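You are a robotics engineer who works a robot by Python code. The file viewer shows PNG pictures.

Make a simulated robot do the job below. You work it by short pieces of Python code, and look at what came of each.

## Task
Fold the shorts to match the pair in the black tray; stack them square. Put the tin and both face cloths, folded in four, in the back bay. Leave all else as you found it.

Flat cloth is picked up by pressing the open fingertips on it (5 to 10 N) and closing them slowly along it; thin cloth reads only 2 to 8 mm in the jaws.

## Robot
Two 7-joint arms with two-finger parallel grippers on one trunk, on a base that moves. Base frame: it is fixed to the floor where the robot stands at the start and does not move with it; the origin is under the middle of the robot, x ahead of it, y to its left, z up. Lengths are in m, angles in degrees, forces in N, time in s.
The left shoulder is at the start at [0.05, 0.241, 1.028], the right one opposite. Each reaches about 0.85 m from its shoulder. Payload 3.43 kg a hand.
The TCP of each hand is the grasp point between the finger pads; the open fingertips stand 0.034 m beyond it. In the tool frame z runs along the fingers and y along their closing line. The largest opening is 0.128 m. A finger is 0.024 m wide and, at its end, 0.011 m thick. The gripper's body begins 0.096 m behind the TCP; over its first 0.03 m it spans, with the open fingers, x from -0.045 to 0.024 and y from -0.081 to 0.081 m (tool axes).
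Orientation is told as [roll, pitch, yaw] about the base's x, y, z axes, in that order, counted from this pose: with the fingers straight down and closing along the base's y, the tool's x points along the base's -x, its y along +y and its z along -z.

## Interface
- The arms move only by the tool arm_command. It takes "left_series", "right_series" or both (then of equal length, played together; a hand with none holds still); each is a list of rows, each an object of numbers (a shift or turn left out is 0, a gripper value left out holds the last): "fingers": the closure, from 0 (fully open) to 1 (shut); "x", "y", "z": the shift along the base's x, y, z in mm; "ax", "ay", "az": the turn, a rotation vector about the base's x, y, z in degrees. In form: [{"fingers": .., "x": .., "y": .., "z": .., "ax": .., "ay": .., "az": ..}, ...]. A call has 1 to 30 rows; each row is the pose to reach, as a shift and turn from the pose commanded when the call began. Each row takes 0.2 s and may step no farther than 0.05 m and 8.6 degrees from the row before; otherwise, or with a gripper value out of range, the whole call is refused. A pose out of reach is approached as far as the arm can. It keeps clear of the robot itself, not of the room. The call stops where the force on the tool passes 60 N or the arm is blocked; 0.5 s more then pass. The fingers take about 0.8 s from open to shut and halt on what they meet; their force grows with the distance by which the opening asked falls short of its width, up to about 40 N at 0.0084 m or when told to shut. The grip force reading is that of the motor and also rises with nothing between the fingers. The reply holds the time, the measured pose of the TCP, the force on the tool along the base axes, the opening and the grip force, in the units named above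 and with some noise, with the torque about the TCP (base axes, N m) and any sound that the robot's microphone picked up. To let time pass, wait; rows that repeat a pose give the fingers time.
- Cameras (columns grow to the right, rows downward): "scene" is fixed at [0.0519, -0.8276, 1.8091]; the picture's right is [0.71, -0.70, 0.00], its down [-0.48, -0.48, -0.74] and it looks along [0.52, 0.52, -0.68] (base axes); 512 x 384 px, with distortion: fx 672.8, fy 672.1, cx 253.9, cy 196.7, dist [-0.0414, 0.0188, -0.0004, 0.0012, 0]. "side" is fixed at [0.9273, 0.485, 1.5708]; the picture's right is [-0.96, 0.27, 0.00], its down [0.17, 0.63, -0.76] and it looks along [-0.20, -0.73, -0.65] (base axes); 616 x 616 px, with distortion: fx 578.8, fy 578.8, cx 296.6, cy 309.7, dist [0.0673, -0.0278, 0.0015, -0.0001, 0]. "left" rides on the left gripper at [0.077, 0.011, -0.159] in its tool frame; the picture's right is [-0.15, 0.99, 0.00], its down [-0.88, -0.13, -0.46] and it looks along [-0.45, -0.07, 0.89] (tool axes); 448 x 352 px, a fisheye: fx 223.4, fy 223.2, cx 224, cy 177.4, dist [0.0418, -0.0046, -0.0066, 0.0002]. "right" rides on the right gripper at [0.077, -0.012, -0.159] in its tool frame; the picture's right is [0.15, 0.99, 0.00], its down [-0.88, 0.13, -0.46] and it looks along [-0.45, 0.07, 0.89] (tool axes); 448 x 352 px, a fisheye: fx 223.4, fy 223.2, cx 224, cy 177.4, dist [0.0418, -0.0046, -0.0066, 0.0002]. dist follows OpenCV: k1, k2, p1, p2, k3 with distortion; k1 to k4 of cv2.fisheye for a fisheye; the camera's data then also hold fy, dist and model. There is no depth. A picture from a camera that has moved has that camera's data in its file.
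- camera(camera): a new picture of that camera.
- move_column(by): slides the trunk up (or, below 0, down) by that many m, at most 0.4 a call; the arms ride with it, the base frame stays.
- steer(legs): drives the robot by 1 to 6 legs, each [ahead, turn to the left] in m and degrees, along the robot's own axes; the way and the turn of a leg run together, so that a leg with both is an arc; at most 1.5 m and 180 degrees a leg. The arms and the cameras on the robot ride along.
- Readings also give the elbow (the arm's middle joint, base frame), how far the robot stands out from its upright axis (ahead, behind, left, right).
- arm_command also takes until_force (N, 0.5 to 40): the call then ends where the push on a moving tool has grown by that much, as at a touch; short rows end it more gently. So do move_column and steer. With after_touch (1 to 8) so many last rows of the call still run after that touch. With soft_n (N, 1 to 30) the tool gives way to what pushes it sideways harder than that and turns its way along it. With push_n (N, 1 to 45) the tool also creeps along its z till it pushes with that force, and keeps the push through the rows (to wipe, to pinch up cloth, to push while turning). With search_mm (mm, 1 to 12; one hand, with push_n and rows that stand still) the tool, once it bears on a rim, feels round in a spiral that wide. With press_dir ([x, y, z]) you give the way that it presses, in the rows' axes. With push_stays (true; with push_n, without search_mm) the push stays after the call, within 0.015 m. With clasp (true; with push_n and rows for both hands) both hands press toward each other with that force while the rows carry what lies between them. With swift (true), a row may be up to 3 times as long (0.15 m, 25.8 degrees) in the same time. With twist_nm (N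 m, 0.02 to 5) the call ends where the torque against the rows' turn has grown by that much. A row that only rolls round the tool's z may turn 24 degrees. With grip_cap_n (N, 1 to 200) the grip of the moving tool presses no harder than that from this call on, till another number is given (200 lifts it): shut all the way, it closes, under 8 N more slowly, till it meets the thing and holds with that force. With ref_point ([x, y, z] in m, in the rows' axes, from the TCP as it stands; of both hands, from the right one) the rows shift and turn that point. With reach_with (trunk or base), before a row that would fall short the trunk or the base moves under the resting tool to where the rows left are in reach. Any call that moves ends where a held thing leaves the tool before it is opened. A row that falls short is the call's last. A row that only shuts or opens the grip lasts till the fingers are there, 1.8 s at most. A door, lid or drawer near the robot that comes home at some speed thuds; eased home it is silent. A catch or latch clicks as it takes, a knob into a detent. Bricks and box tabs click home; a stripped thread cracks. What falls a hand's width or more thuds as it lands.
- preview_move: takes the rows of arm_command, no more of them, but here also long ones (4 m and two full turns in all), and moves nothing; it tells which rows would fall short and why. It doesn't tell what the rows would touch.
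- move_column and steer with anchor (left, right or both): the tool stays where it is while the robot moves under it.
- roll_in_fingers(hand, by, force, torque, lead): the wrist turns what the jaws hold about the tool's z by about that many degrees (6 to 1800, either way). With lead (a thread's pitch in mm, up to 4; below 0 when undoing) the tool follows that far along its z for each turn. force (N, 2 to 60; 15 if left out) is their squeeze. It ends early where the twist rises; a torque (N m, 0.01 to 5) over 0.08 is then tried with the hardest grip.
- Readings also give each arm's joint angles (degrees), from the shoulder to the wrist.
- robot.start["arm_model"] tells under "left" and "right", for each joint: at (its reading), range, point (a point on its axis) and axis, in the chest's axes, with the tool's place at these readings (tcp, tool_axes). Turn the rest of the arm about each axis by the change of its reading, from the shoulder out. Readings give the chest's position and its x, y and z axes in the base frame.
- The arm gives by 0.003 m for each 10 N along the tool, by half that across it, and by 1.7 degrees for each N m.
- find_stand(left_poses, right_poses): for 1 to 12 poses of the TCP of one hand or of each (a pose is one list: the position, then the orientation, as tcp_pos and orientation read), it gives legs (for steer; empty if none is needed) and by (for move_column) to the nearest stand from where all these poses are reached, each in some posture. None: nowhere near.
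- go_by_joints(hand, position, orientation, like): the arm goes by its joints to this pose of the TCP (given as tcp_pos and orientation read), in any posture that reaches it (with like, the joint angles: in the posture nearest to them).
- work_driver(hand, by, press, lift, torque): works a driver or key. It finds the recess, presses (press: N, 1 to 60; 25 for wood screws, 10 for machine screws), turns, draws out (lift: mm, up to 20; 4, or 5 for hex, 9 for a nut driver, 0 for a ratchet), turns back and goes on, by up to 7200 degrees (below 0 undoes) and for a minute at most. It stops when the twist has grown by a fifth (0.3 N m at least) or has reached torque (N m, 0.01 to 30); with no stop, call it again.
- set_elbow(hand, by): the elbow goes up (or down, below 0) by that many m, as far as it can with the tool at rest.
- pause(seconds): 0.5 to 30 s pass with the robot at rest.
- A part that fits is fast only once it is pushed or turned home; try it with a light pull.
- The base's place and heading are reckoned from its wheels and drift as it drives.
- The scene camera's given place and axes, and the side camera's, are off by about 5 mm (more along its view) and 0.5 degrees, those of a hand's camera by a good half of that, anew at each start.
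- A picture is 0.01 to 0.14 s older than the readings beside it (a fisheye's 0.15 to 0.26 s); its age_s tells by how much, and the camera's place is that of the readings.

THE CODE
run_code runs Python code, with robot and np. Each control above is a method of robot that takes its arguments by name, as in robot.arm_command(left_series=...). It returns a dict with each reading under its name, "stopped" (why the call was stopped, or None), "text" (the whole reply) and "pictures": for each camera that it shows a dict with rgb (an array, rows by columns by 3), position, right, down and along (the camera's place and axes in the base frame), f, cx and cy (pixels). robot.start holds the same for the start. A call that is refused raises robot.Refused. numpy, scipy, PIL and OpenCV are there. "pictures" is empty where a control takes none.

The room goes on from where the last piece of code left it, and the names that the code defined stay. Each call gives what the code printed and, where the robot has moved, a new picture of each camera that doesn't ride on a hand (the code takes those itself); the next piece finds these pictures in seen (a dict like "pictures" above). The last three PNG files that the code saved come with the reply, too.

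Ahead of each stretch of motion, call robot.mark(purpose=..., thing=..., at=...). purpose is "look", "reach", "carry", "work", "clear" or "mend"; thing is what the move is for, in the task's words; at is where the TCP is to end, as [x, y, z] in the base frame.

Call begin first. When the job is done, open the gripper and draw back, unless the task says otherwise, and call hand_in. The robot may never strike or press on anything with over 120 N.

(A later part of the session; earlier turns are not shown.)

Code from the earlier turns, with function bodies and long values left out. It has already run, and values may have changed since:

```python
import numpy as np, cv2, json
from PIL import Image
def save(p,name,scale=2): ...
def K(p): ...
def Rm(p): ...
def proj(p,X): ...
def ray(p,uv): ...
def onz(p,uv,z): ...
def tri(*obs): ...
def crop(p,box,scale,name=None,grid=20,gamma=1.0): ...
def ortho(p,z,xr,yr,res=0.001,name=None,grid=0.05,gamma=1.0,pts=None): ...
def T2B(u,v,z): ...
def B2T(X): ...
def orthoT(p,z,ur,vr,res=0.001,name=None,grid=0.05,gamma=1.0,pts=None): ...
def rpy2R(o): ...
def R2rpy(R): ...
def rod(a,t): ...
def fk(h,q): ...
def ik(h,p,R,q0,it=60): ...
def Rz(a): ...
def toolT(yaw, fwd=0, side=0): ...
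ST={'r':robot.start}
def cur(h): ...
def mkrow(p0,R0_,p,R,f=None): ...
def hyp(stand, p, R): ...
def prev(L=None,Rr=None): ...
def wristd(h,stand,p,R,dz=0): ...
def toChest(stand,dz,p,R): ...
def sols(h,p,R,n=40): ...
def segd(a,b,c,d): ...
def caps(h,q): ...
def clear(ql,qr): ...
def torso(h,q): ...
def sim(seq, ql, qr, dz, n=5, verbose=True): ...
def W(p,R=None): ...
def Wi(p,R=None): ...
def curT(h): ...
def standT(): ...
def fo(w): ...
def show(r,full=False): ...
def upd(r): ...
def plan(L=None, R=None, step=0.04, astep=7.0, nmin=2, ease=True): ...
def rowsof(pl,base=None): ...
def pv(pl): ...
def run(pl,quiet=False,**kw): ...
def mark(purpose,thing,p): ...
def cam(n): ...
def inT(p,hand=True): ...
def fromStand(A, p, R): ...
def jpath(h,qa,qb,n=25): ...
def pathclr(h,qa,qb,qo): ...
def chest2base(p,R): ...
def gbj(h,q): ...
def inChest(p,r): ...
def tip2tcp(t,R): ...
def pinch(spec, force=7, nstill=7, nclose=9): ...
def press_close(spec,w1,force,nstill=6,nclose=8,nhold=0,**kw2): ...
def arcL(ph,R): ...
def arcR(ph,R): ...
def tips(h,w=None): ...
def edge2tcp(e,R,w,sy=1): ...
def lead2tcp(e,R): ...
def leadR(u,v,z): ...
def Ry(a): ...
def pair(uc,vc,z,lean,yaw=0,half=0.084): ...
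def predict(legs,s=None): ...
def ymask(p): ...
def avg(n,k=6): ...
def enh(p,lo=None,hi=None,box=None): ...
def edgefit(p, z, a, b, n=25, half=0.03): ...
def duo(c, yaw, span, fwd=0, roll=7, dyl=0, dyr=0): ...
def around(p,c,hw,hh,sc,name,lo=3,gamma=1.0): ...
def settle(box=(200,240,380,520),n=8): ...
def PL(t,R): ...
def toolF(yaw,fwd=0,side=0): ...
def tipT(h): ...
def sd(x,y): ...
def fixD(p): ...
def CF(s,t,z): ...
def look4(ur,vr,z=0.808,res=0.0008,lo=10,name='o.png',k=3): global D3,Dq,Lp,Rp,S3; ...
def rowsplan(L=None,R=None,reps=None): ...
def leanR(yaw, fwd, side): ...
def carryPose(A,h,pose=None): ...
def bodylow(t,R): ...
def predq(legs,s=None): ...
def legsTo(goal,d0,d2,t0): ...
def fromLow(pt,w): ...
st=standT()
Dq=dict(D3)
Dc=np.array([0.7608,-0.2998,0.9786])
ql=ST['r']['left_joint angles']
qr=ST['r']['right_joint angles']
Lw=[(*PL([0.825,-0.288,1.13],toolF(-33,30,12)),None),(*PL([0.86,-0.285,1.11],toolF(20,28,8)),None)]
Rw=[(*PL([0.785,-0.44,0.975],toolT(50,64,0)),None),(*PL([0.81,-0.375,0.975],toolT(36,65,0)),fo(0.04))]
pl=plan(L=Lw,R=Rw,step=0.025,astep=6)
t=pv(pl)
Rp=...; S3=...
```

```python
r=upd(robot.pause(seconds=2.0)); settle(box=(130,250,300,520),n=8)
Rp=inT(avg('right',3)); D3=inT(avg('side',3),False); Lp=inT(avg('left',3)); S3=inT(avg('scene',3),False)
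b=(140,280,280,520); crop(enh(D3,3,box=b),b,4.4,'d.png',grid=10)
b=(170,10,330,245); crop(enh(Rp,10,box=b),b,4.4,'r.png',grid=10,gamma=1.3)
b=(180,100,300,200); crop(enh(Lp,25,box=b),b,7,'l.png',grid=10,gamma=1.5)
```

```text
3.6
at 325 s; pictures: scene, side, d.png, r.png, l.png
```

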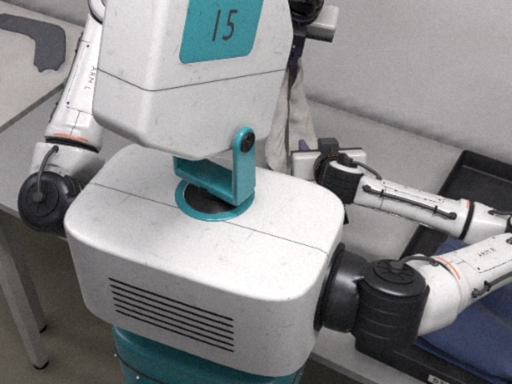

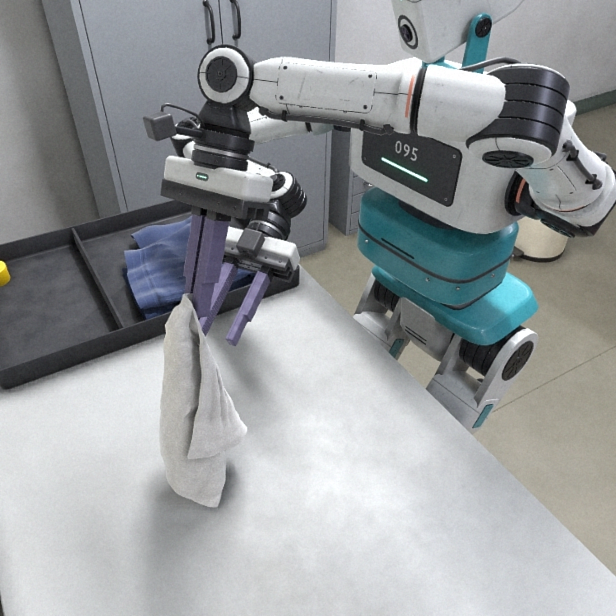

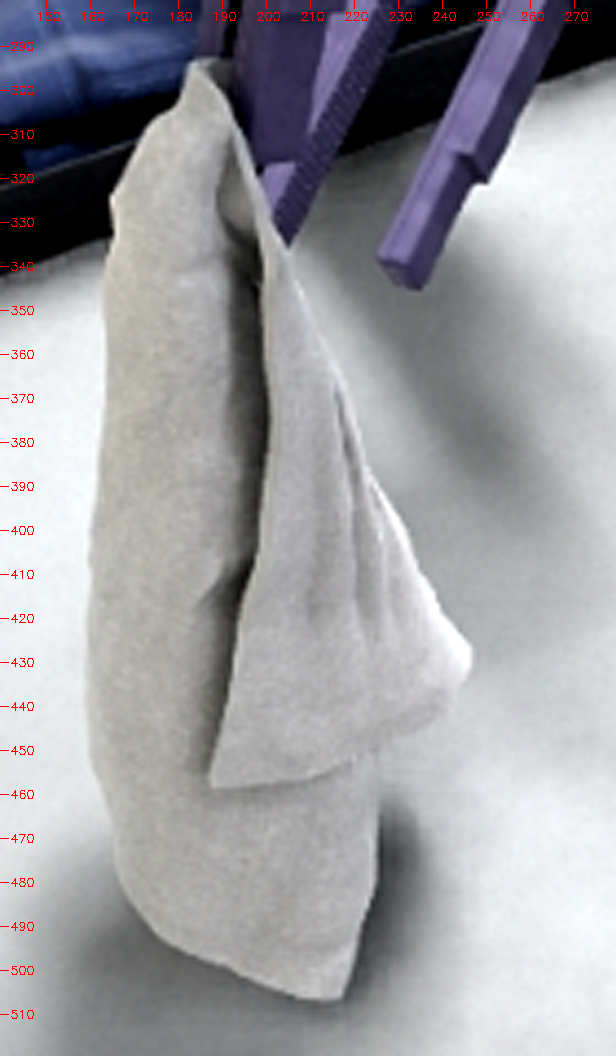

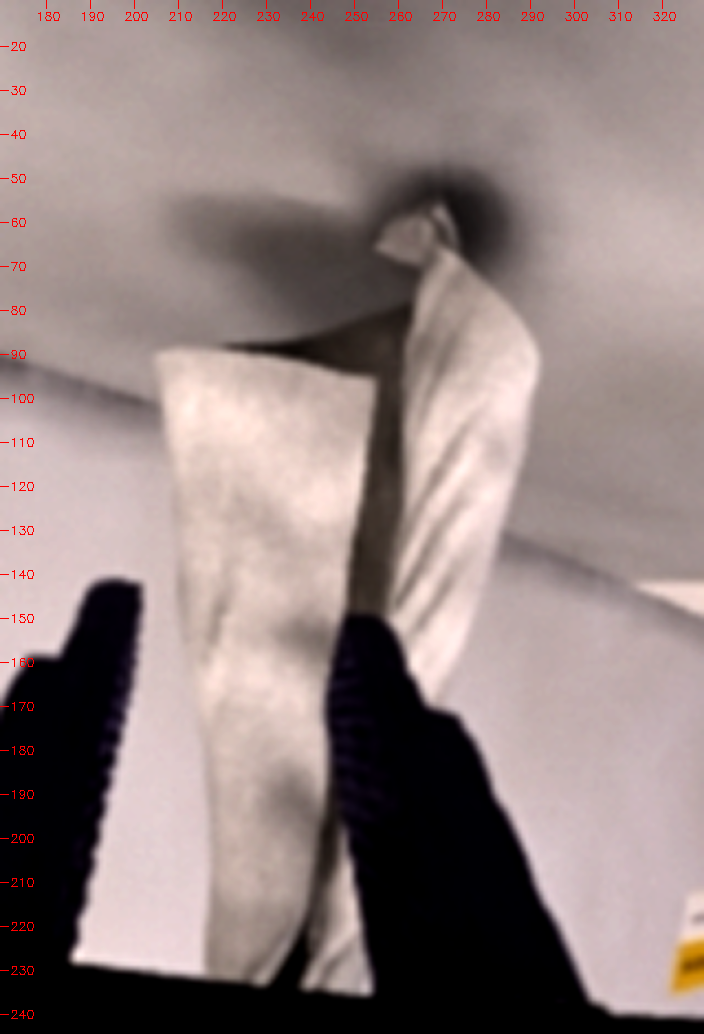

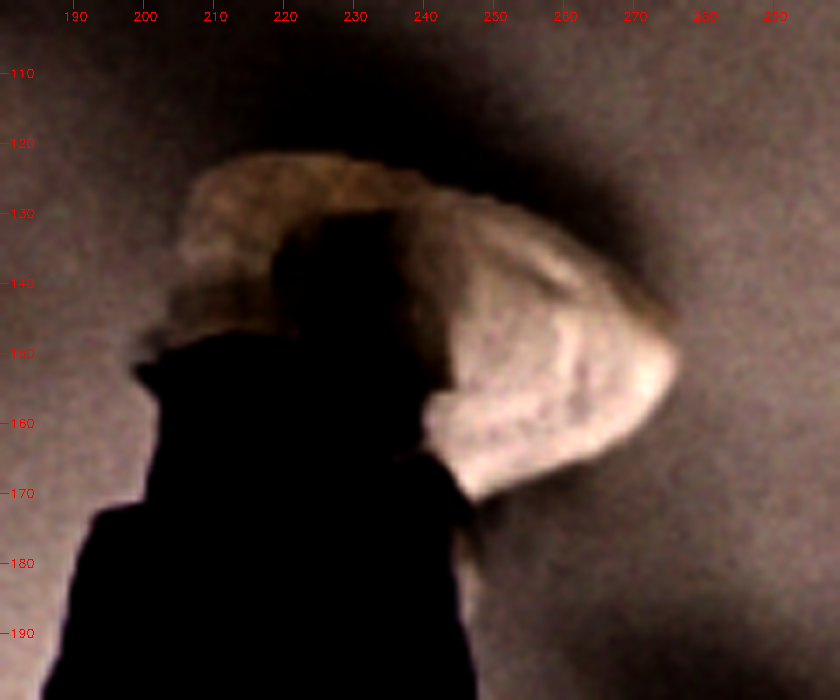

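```python
Dq=dict(D3); Dq['cx']=D3['cx']+1; Dq['cy']=D3['cy']+1
def onsphere(p,uv,c,r):
    d=ray(p,uv); o=np.asarray(p['position'])-c; b=d@o; q=b*b-o@o+r*r
    return [(c+o+d*(-b+s*np.sqrt(max(q,0)))).round(3) for s in(-1,1)]
tl=tipT('left'); print(tl)
print('E',tri((Lp,(276,152)),(Dq,(246,430)),(Rp,(292,92))))
for r_ in(0.225,0.24,0.255): 
    X=onsphere(Dq,(187,458),tl,r_)[1]; print(r_,X,proj(Lp,X).round(0),proj(Rp,X).round(0))
for l_ in [(236,126),(245,128),(255,132),(265,139),(272,146)]:
    best=min(((tri((Lp,l_),(Dq,(x,np.interp(x,[187,210,225,238,246],[458,456,449,443,432])))),x) for x in np.arange(187,246,1.)),key=lambda a:a[0][1][0]); print(l_,best[1],best[0][0].round(3),best[0][1])
print('B',tri((Rp,(255,96)),(S3,(287,154))))
print('A',onz(Rp,(255,65),0.803),onz(Rp,(269,56),0.803),tri((Rp,(269,56)),(Dq,(217,506))))
```

```text
[ 0.86029276 -0.28585301  1.11007194]
E (array([ 0.84406062, -0.29299287,  0.8750606 ]), [0.0729, 0.0355, 0.0375])
0.225 [ 0.912 -0.256  0.893] [[238. 137.]] [[246. 116.]]
0.24 [ 0.91  -0.268  0.876] [[245. 141.]] [[243. 104.]]
0.255 [ 0.907 -0.28   0.859] [[251. 145.]] [[240.  92.]]
(236, 126) 187.0 [ 0.922 -0.247  0.91 ] [0.0075, 0.0075]
(245, 128) 187.0 [ 0.922 -0.26   0.894] [0.0108, 0.0108]
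(255, 132) 187.0 [ 0.921 -0.277  0.872] [0.0135, 0.0135]
(265, 139) 187.0 [ 0.917 -0.298  0.843] [0.0139, 0.0139]
(272, 146) 187.0 [ 0.911 -0.317  0.817] [0.0125, 0.0125]
B (array([ 0.86827695, -0.28753974,  0.87696684]), [0.0027, 0.0027])
A [ 0.90135644 -0.2594248   0.803     ] [ 0.86116057 -0.27093283  0.803     ] (array([ 0.88826005, -0.23812936,  0.77784571]), [0.002, 0.002])
at 325 s; pictures: none, as the robot has not moved
```

```python
print('E',tri((Dq,(246,430)),(Rp,(292,92))),proj(Lp,tri((Dq,(246,430)),(Rp,(292,92)))[0]))
for l_ in [(207,127),(205,137),(222,137),(220,133),(236,130),(243,145)]: print(l_,tri((Lp,l_),(Dq,(187,458))))
print('Bfold',tri((Lp,(276,152)),(Rp,(205,90))))
print('A',tri((Rp,(269,56)),(Dq,(225,480))),tri((Rp,(275,68)),(Dq,(217,506))),onz(Dq,(217,506),0.803))
b=(180,100,300,200); crop(enh(Lp,2,box=b),b,8,'l.png',grid=10,gamma=0.6)
```

```text
E (array([ 0.81433156, -0.27190731,  0.87216688]), [0.001, 0.001]) [[233.77901752 188.08579126]]
(207, 127) (array([ 0.91478125, -0.21127497,  0.95149602]), [0.0072, 0.0072])
(205, 137) (array([ 0.90587832, -0.21303794,  0.94672973]), [0.0155, 0.0155])
(222, 137) (array([ 0.90897395, -0.23388172,  0.91990933]), [0.008, 0.008])
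(220, 133) (array([ 0.91215782, -0.22947166,  0.92682031]), [0.0058, 0.0058])
(236, 130) (array([ 0.91828185, -0.24882962,  0.9051352 ]), [0.0044, 0.0044])
(243, 145) (array([ 0.90565143, -0.26747185,  0.87496762]), [0.004, 0.004])
Bfold (array([ 0.90872965, -0.33733   ,  0.87612201]), [0.0056, 0.0056])
A (array([ 0.86468202, -0.26167937,  0.79667703]), [0.0037, 0.0037]) (array([ 0.88849439, -0.22464921,  0.79631065]), [0.0017, 0.0017]) [ 0.89097559 -0.22184676  0.803     ]
at 325 s; pictures: l.png
```

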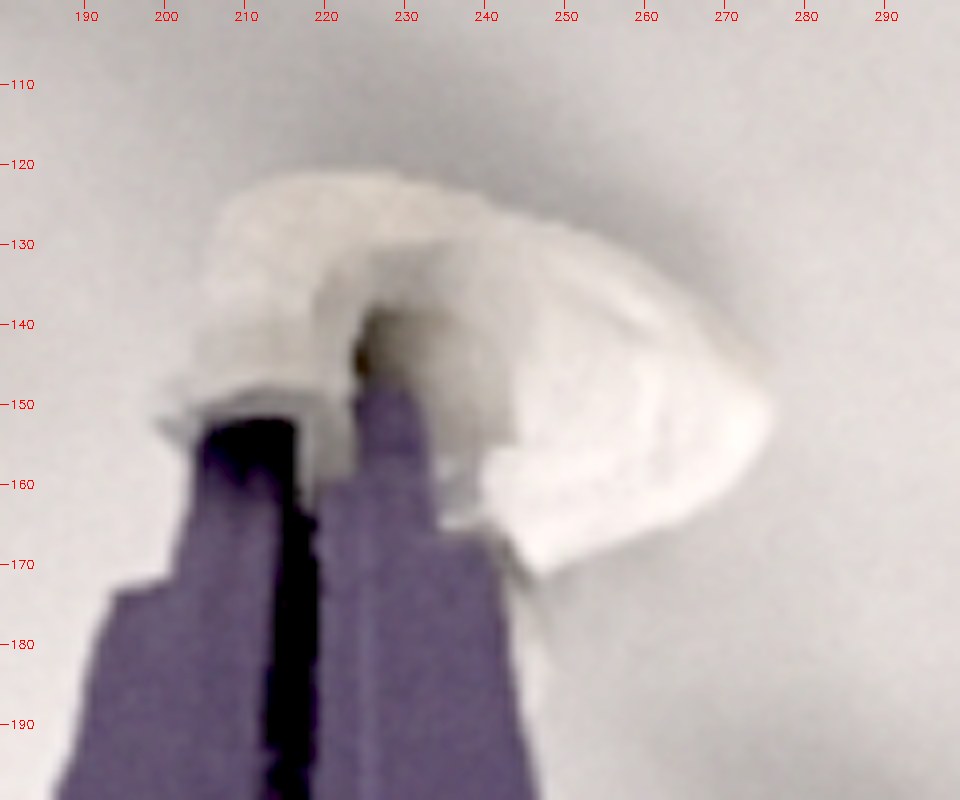

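```python
Lw=[(*PL([0.85,-0.283,1.16],toolF(0,28,8)),None),(*PL([0.825,-0.28,1.17],toolF(-45,28,10)),None),(*PL([0.80,-0.28,1.15],toolF(-90,28,12)),None)]
Rw=[(*PL([0.785,-0.42,0.975],toolT(44,65,0)),None),(*PL([0.78,-0.445,0.975],toolT(58,66,0)),None),(*PL([0.79,-0.44,0.965],toolT(70,68,0)),fo(0.032))]
ql=ST['r']['left_joint angles']; qr=ST['r']['right_joint angles']
sim([(st,curT('left'),curT('right'))]+[(st,l[:2],w[:2]) for l,w in zip(Lw,Rw)],ql,qr,0.116)
print(bodylow(np.array([0.79,-0.44,0.965]),toolT(70,68,0)))
pl=plan(L=Lw,R=Rw,step=0.02,astep=5.5); t=pv(pl); print(len(pl['left']),t)
if t.startswith('every'):
    mark('reach','white face cloth',Rw[-1][0]); r=run(pl); r=upd(robot.pause(seconds=1.5)); settle(box=(160,250,330,520),n=8)
    Rp=inT(avg('right',2)); D3=inT(avg('side',2),False); Lp=inT(avg('left',2)); S3=inT(avg('scene',2),False)
    c=np.array([0.81,-0.31,0.95])
    around(Rp,c,70,80,6,'r.png',lo=10); around(Lp,c,70,60,6,'l.png',lo=10); around(S3,c,60,80,6,'s.png',lo=10)
```

```text
L [ 129.    7. -112.   70.  -77.   87.   69.] 0.000 0.152 | R [ 73.  36. -85. 129.  15. -69.  74.] 0.000 0.105 | clr (np.float64(0.122), 5, 5)
L [ 132.   16. -107.   75.  -76.   84.   49.] 0.000 0.171 | R [ 73.  52. -85. 136.  19. -54.  68.] 0.000 0.1 | clr (np.float64(0.136), 5, 5)
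L [127.  32. -96.  83. -70.  79.   2.] 0.000 0.21 | R [ 80.  65. -93. 132.  37. -25.  47.] 0.000 0.155 | clr (np.float64(0.196), 5, 5)
L [116.  35. -87.  74. -58.  86. -50.] 0.000 0.236 | R [ 114.   56. -136.  120.   67.    7.   22.] 0.000 0.189 | clr (np.float64(0.2), 5, 5)
([(np.float64(0.822), np.float64(-0.589), np.float64(0.991)), (np.float64(0.67), np.float64(-0.534), np.float64(0.991))], array([ 0.732, -0.634,  0.944]))
24 every row is in reach
left tcpT [ 0.7929 -0.2636  1.1799] dir [ 0.21 -0.46 -0.86] cl [-0.98 -0.1  -0.18] F [3.9, -0.5, -1.3] w 0.0027 g 38.1 q [116.3, 34.9, -87.1, 74.5, -57.7, 86.2, -49.9]
right tcpT [ 0.7791 -0.4702  0.9785] dir [ 0.32  0.87 -0.38] cl [-0.94  0.34  0.  ] F [-3.2, 0.8, 2.1] w 0.0332 g 0.0 q [117.1, 56.0, -138.8, 120.3, 70.3, 7.8, 19.1]
t 330.7 stand (np.float64(0.2852), np.float64(-0.4612), np.float64(9.0)) chest [0.4026, -0.3731, 1.1442]
  | left joints allow a turn about the tool's z of: [120.0, -250.0]
  | right joints allow a turn about the tool's z of: [160.0, -330.0]
3.5
at 332 s; pictures: scene, side, r.png, l.png, s.png
```

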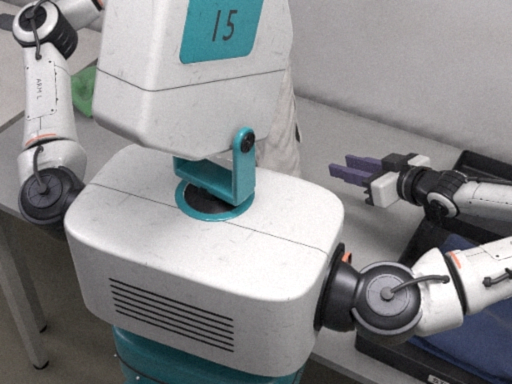

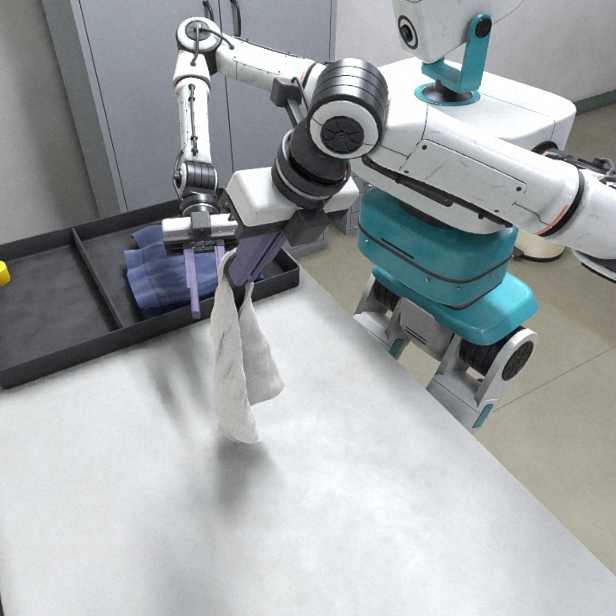

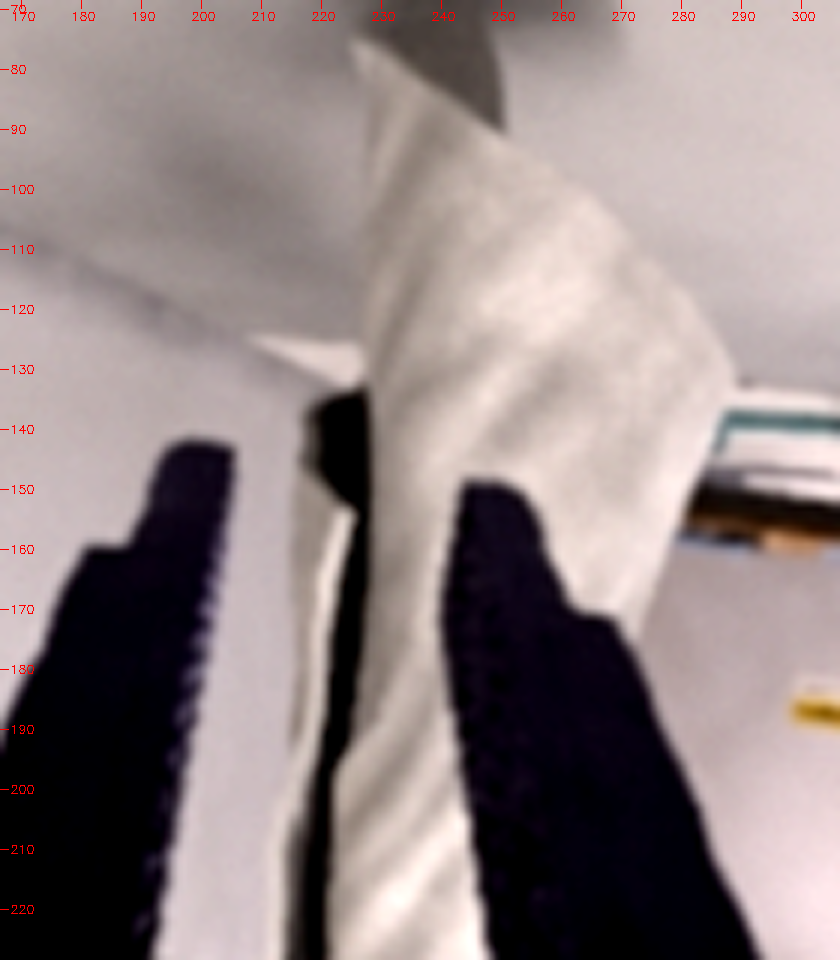

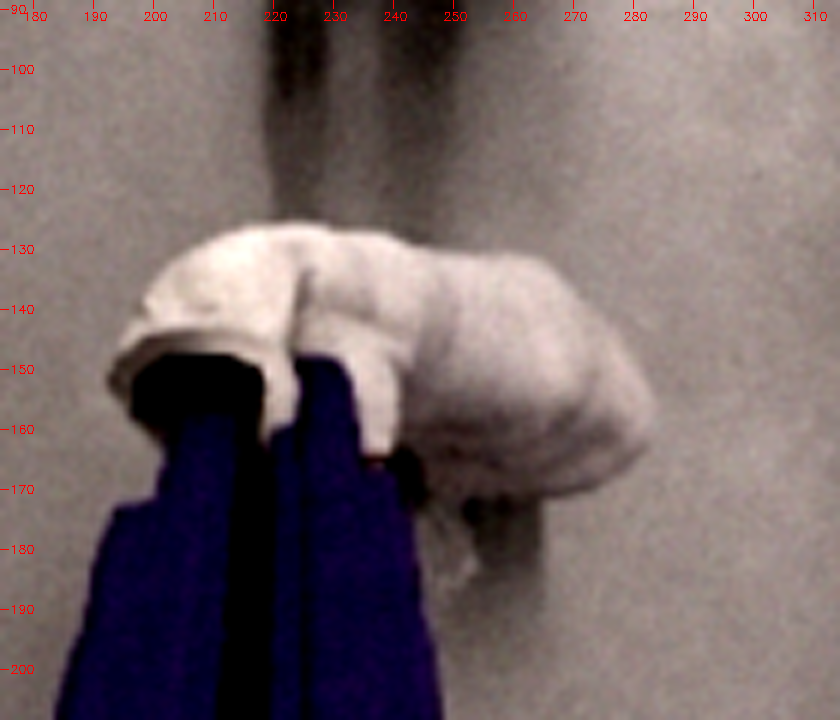

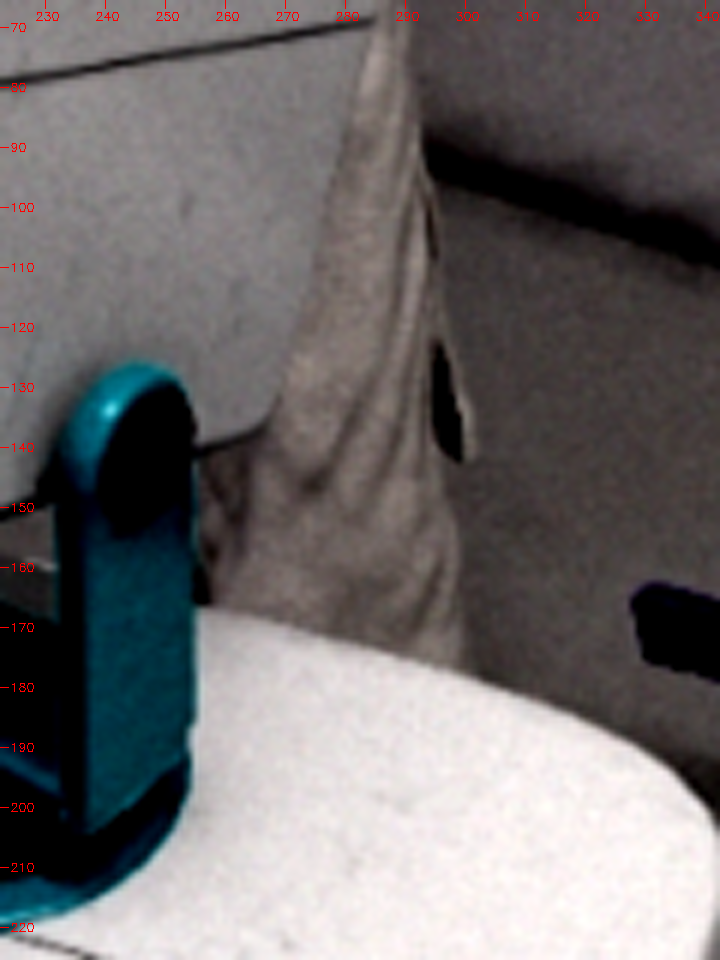

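```python
Rp=inT(avg('right',8)); D3=inT(avg('side',4),False); S3=inT(avg('scene',8),False); Dq=dict(D3); Dq['cx']=D3['cx']+1; Dq['cy']=D3['cy']+1
print([proj(S3,t).round(1) for t in tips('right')])
b=(195,105,255,195); im1=crop(enh(Rp,3,box=b),b,10,None,grid=10)
b=(280,95,345,185); im2=crop(enh(S3,1,box=b),b,10,None,grid=10,gamma=0.8)
Image.fromarray(np.hstack([im1,im2])).save('r.png')
b=(195,245,300,455); crop(enh(D3,10,box=b),b,5,'d.png',grid=10,gamma=1.3)
X,e=tri((Rp,(225,154)),(S3,(300,142))); print('D',X.round(3),e,proj(Dq,X),np.linalg.norm(X-tipT('left')))
for s_,r_ in [((298,155),(227,125)),((299,175),(228,95)),((294,125),(226,185)),((296,120),(219,185))]: print(s_,r_,tri((Rp,r_),(S3,s_)))
```

```text
[array([[332.3, 175.4]]), array([[330. , 164.3]]), array([[344.4, 168.5]]), array([[342.2, 157.5]])]
D [ 0.822 -0.34   0.962] [0.0027, 0.0027] [[217.80773642 361.05253537]] 0.1994936080249961
(298, 155) (227, 125) (array([ 0.826974  , -0.33493456,  0.92054732]), [0.0037, 0.0037])
(299, 175) (228, 95) (array([ 0.82588949, -0.34237737,  0.87485564]), [0.0009, 0.0009])
(294, 125) (226, 185) (array([ 0.81685317, -0.32808652,  1.00491249]), [0.0012, 0.0012])
(296, 120) (219, 185) (array([ 0.82907063, -0.32530883,  1.00763419]), [0.0021, 0.0021])
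at 332 s; pictures: r.png, d.png
```

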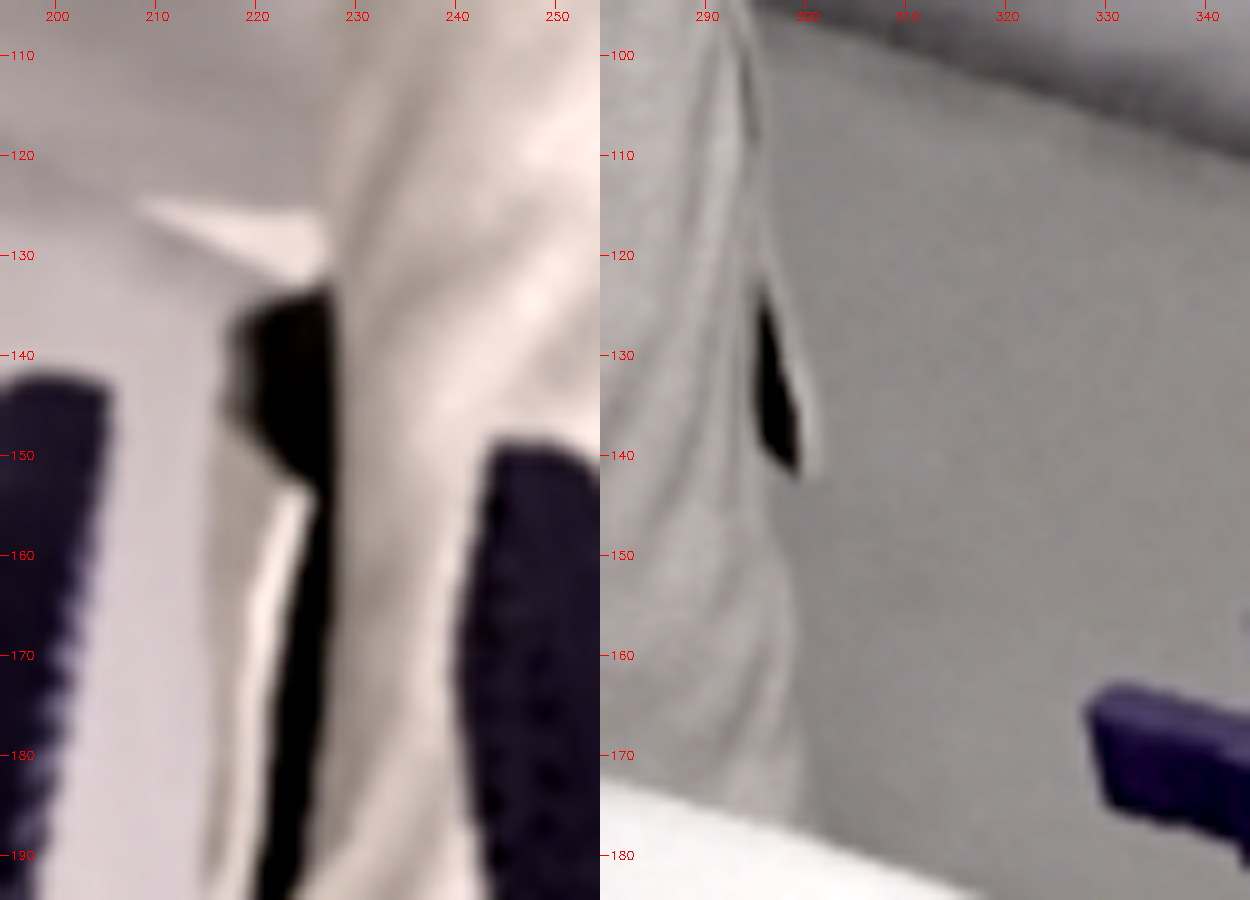

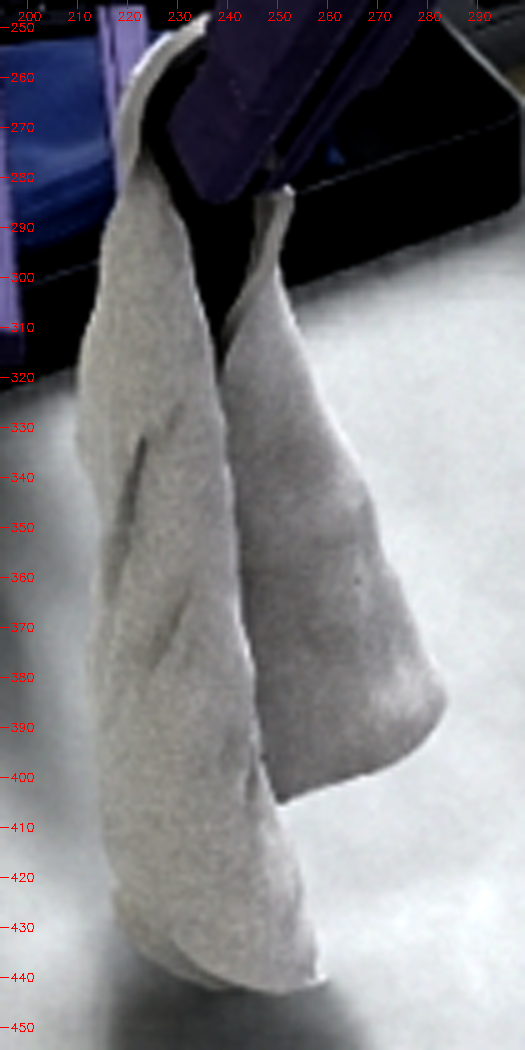

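```python
Lw=[(*PL([0.805,-0.278,1.16],toolF(-102,2,16)),None),(*PL([0.81,-0.275,1.165],toolF(-112,-26,18)),None)]
ql=ST['r']['left_joint angles']; qr=ST['r']['right_joint angles']; Rr=curT('right')
sim([(st,curT('left'),Rr)]+[(st,l[:2],Rr) for l in Lw],ql,qr,0.116)
pl=plan(L=Lw,step=0.02,astep=5.5); t=pv(pl); print(len(pl['left']),t)
if t.startswith('every'):
    mark('work','white face cloth',Lw[-1][0]); r=run(pl); settle(box=(160,250,330,520),n=8)
    Rp=inT(avg('right',2)); D3=inT(avg('side',2),False); Lp=inT(avg('left',2)); S3=inT(avg('scene',2),False)
    c=np.array([0.81,-0.31,0.95])
    around(Rp,c,70,80,6,'r.png',lo=10); save(enh(Lp,5),'l.png',2); around(S3,c,60,80,6,'s.png',lo=10)
```

```text
L [116.  35. -87.  74. -58.  86. -50.] 0.000 0.236 | R [ 116.   55. -138.  120.   71.    8.   19.] 0.000 0.189 | clr (np.float64(0.201), 5, 5)
L [124.  23. -92.  72. -69.  95. -60.] 0.000 0.199 | R [ 116.   55. -138.  120.   71.    8.   19.] 0.000 0.189 | clr (np.float64(0.202), 5, 5)
L [130.  17. -99.  82. -84.  96. -64.] 0.000 0.167 | R [ 116.   55. -138.  120.   71.    8.   19.] 0.000 0.189 | clr (np.float64(0.209), 5, 5)
13 every row is in reach
left tcpT [ 0.7945 -0.284   1.1945] dir [ 0.45  0.27 -0.85] cl [-0.83  0.48 -0.28] F [0.9, 1.1, -0.3] w 0.0027 g 38.2 q [130.0, 16.3, -97.6, 82.7, -84.3, 97.1, -63.1]
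right tcpT [ 0.7792 -0.4701  0.9782] dir [ 0.32  0.87 -0.38] cl [-0.94  0.35  0.  ] F [-3.0, 0.9, 2.2] w 0.0332 g 0.0 q [117.0, 56.1, -138.7, 120.4, 70.3, 7.7, 19.1]
t 335.3 stand (np.float64(0.2852), np.float64(-0.4612), np.float64(9.0)) chest [0.4028, -0.3729, 1.1442]
  | left joints allow a turn about the tool's z of: [100.0, -240.0]
19.7 24.8 29.2 19.9 23.0 18.0 13.0 19.3
at 337 s; pictures: scene, side, r.png, l.png, s.png
```

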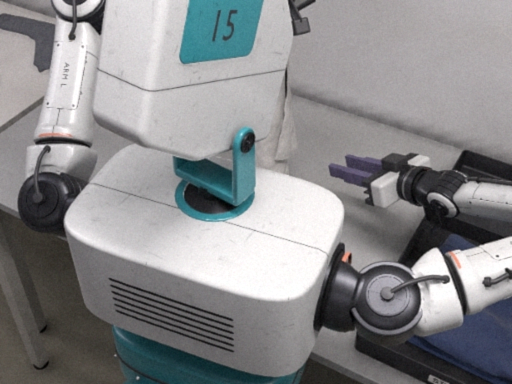

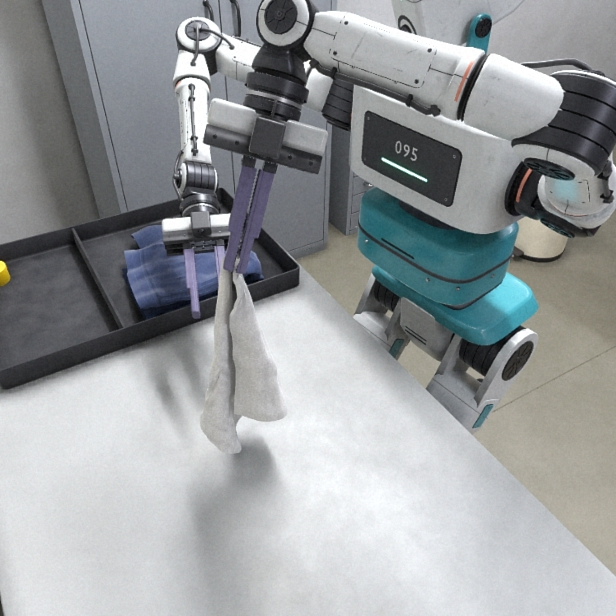

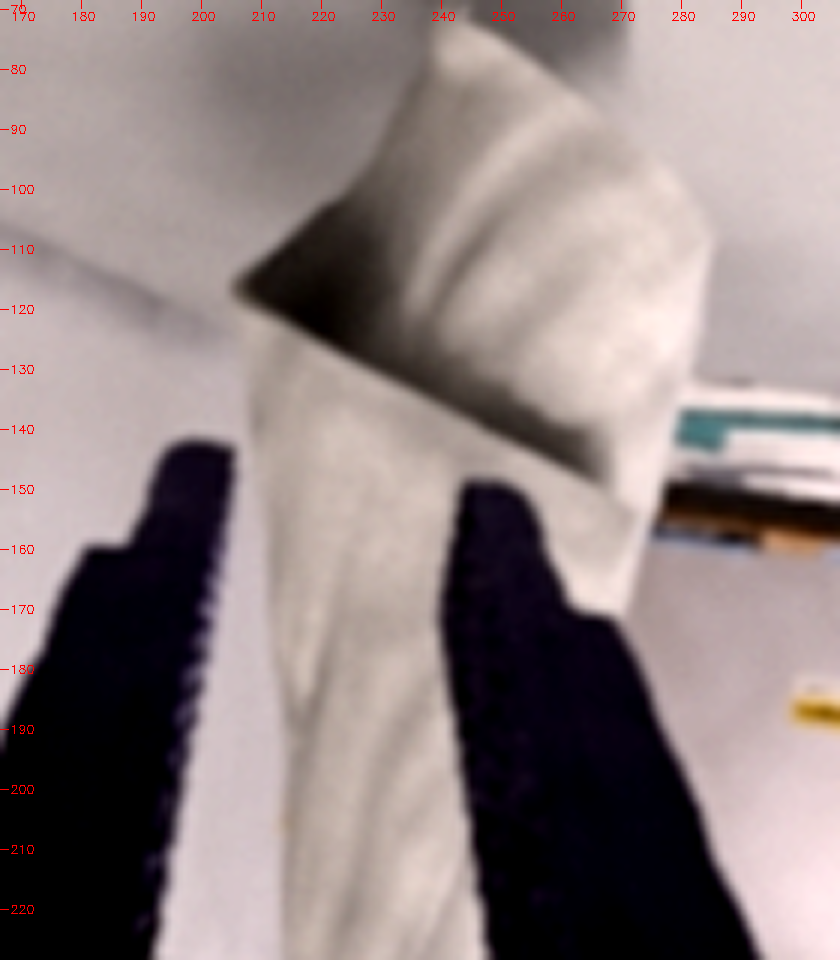

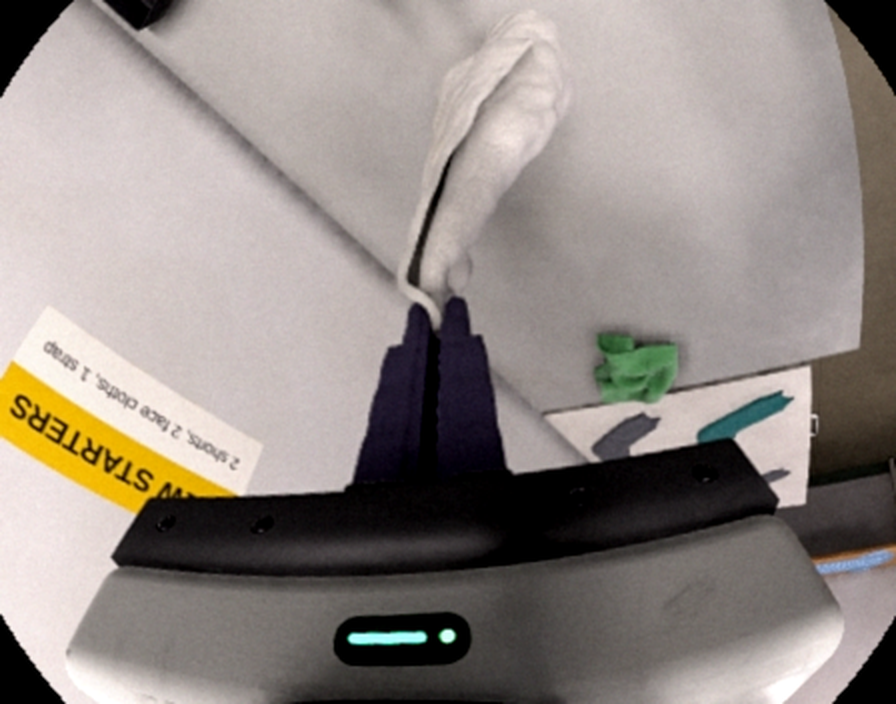

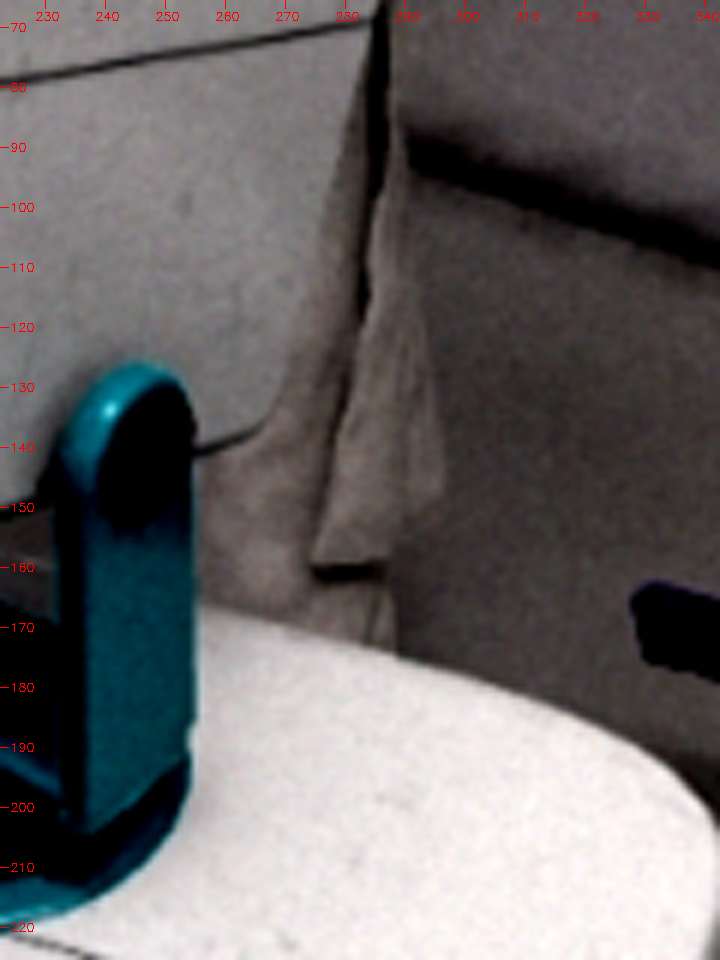

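```python
settle(box=(160,250,330,520),n=4)
Rp=inT(avg('right',8)); D3=inT(avg('side',4),False); S3=inT(avg('scene',8),False); Lp=inT(avg('left',6)); Dq=dict(D3); Dq['cx']=D3['cx']+1; Dq['cy']=D3['cy']+1
b=(195,45,300,200); im1=crop(enh(Rp,15,box=b),b,6,None,grid=10,gamma=1.3)
b=(245,70,305,186); im2=crop(enh(S3,1,85,box=b),b,8,None,grid=10,gamma=0.9)
h=min(im1.shape[0],im2.shape[0]); Image.fromarray(np.hstack([im1[:h],im2[:h]])).save('r.png')
b=(190,0,300,100); crop(enh(Lp,35,box=b),b,9,'l.png',grid=10,gamma=1.5)
b=(190,260,300,465); crop(enh(D3,10,box=b),b,5,'d.png',grid=10,gamma=1.3)
```

```text
3.6
at 337 s; pictures: r.png, l.png, d.png
```

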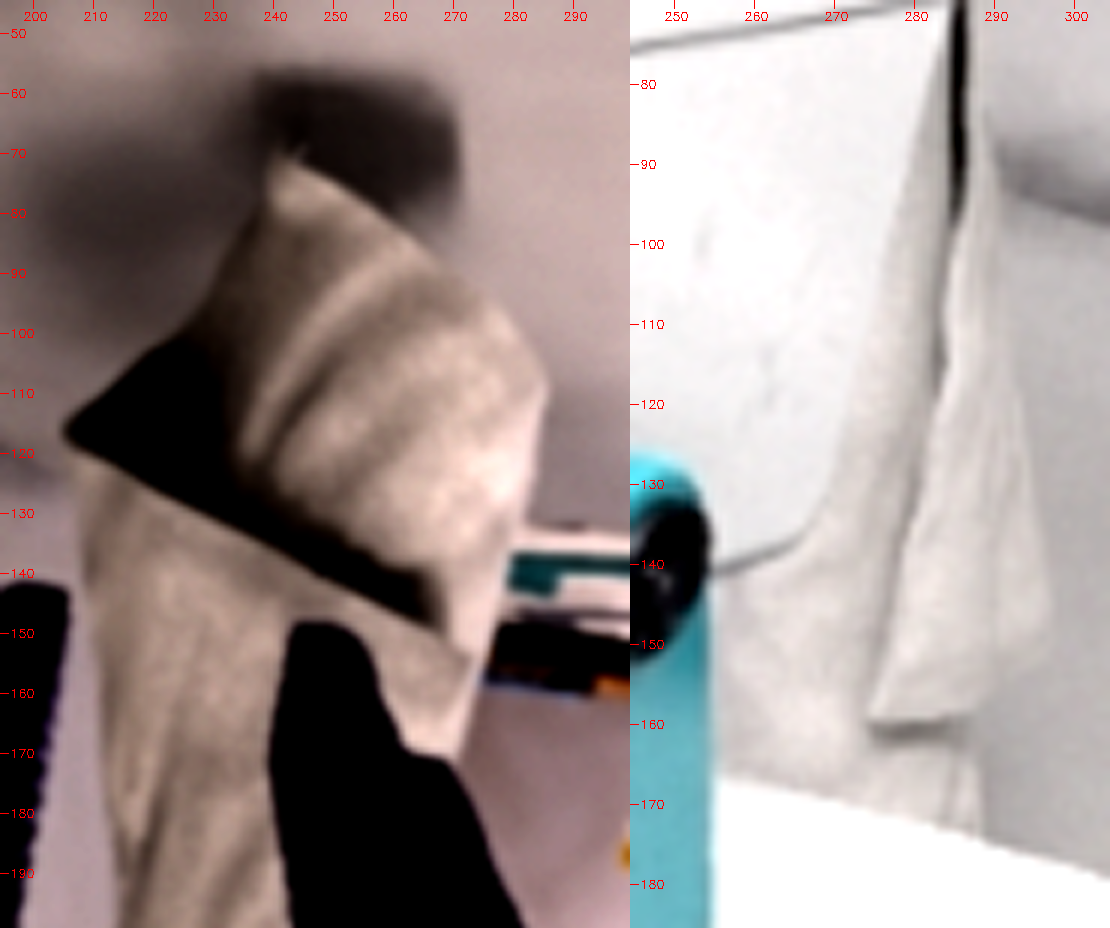

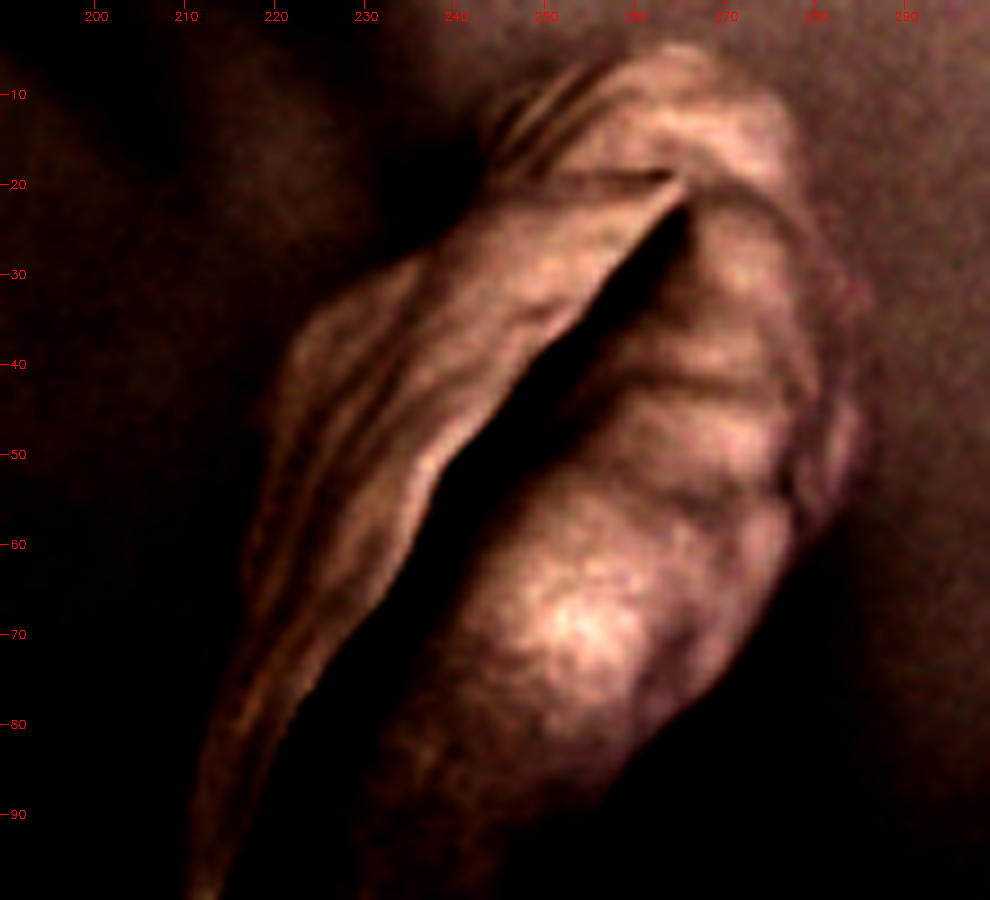

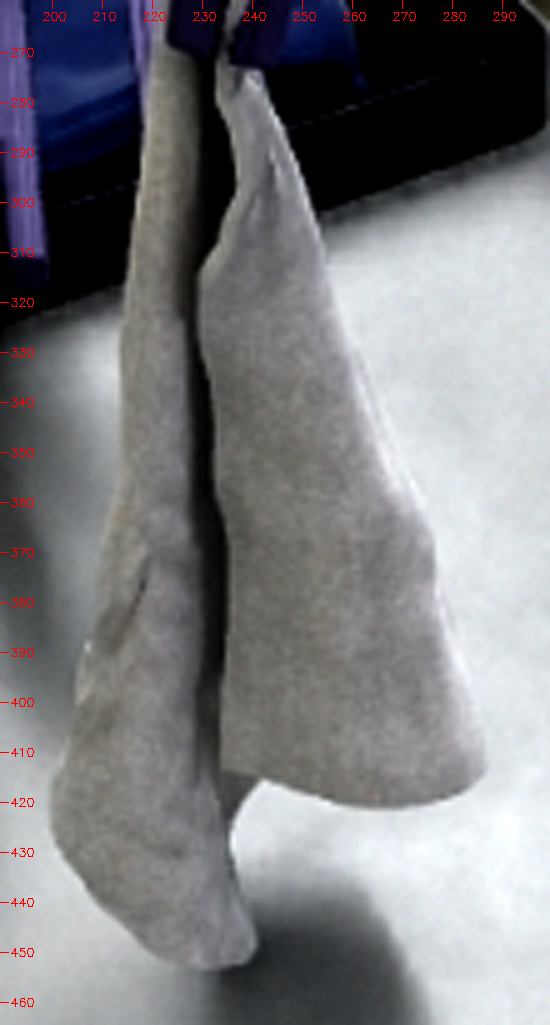

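```python
Dc,e=tri((Rp,(272.5,154)),(S3,(274.5,159.5)),(Lp,(266,20))); print('D',Dc.round(4),e,tri((Rp,(272.5,154)),(Lp,(266,20))))
print('fold',tri((Rp,(205,117)),(Lp,(222,37))),tri((Rp,(205,117)),(S3,(297,147))))
for l_ in [(255,20),(246,21),(237,27)]:
    best=min(((tri((Lp,l_),(Rp,(x,np.interp(x,[205,272],[118,153])))),x) for x in np.arange(205,272,1.)),key=lambda a:a[0][1][0]); print(l_,best[1],best[0][0].round(3),best[0][1])
print('edge up',tri((Lp,(238,52)),(S3,(284,112))),tri((Lp,(252,37)),(S3,(279,138))))
print('other fold',tri((Rp,(285,107)),(Dq,(286,412))),'bottom',tri((Rp,(241,71)),(Lp,(264,5))))
print('B',tri((Dq,(234,413)),(Rp,(240,100))))
print(tipT('left'),tipT('right'))
```

```text
D [ 0.7581 -0.3169  0.9517] [0.0021, 0.0021, 0.0006] (array([ 0.75747346, -0.31600261,  0.95047141]), [0.0009, 0.0009])
fold (array([ 0.85778609, -0.32213342,  0.90420392]), [0.0073, 0.0073]) (array([ 0.87114153, -0.31100825,  0.90485928]), [0.0014, 0.0014])
(255, 20) 261.0 [ 0.774 -0.323  0.943] [0.0002, 0.0002]
(246, 21) 251.0 [ 0.788 -0.328  0.938] [0.0001, 0.0001]
(237, 27) 238.0 [ 0.808 -0.325  0.93 ] [0.0003, 0.0003]
edge up (array([ 0.78283405, -0.32235052,  1.05652765]), [0.0005, 0.0005]) (array([ 0.77877557, -0.31477204,  0.99356957]), [0.0011, 0.0011])
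other fold (array([ 0.74739798, -0.27453612,  0.86879926]), [0.0016, 0.0016]) bottom (array([ 0.79309847, -0.32400603,  0.82865724]), [0.0235, 0.0235])
B (array([ 0.81679734, -0.31017199,  0.87272851]), [0.0002, 0.0002])
[ 0.80966597 -0.27469473  1.16551941] [ 0.7900126  -0.44051452  0.96535412]
at 337 s; pictures: none, as the robot has not moved
```

```python
ql=ST['r']['left_joint angles']; qr=ST['r']['right_joint angles']; tl=tipT('left'); RL0=curT('left')[1]
for dy,tn,yr in [(20,[0.85,-0.30,1.16],25),(28,[0.84,-0.29,1.16],30)]:
    tn=np.array(tn); Dn=tn+Rz(dy)@(Dc-tl); RR=toolT(yr,66,0); tg=Dn+0.028*RR[:,2]-0.012*RR[:,0]; print(dy,Dn.round(3))
    Ln=PL(tn,Rz(dy)@RL0)
    sim([(st,curT('left'),curT('right')),(st,Ln,PL(tg-0.06*RR[:,2],RR)),(st,Ln,PL(tg,RR))],ql,qr,0.116,n=10)
    pl=plan(L=[(*Ln,None)],R=[(*PL(tg-0.06*RR[:,2],RR),fo(0.024))],step=0.015,astep=4); print(len(pl['left']),pv(pl))
```

```text
20 [ 0.816 -0.357  0.946]
L [130.  17. -98.  83. -84.  97. -63.] 0.000 0.167 | R [ 116.   55. -138.  120.   71.    8.   19.] 0.000 0.189 | clr (np.float64(0.214), 5, 5)
L [ 126.   -2. -103.   54.  -85.  103.  -56.] 0.000 0.128 | R [ 61.  23. -78. 128.   3. -90.  73.] 0.000 0.072 | clr (np.float64(0.161), 5, 5)
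L [ 126.   -2. -103.   54.  -85.  103.  -56.] 0.000 0.128 | R [ 61.  21. -78. 116.   3. -80.  72.] 0.000 0.118 | clr (np.float64(0.149), 5, 3)
14 every row is in reach
28 [ 0.814 -0.352  0.946]
L [130.  17. -98.  83. -84.  97. -63.] 0.000 0.167 | R [ 116.   55. -138.  120.   71.    8.   19.] 0.000 0.189 | clr (np.float64(0.214), 5, 5)
L [ 126.   -4. -104.   52.  -84.  107.  -51.] 0.000 0.125 | R [ 61.  27. -78. 129.   6. -83.  71.] 0.000 0.079 | clr (np.float64(0.161), 5, 5)
L [ 126.   -4. -104.   52.  -84.  107.  -51.] 0.000 0.125 | R [ 61.  24. -78. 116.   5. -74.  70.] 0.000 0.122 | clr (np.float64(0.148), 5, 3)
12 every row is in reach
at 337 s; pictures: scene, side
```

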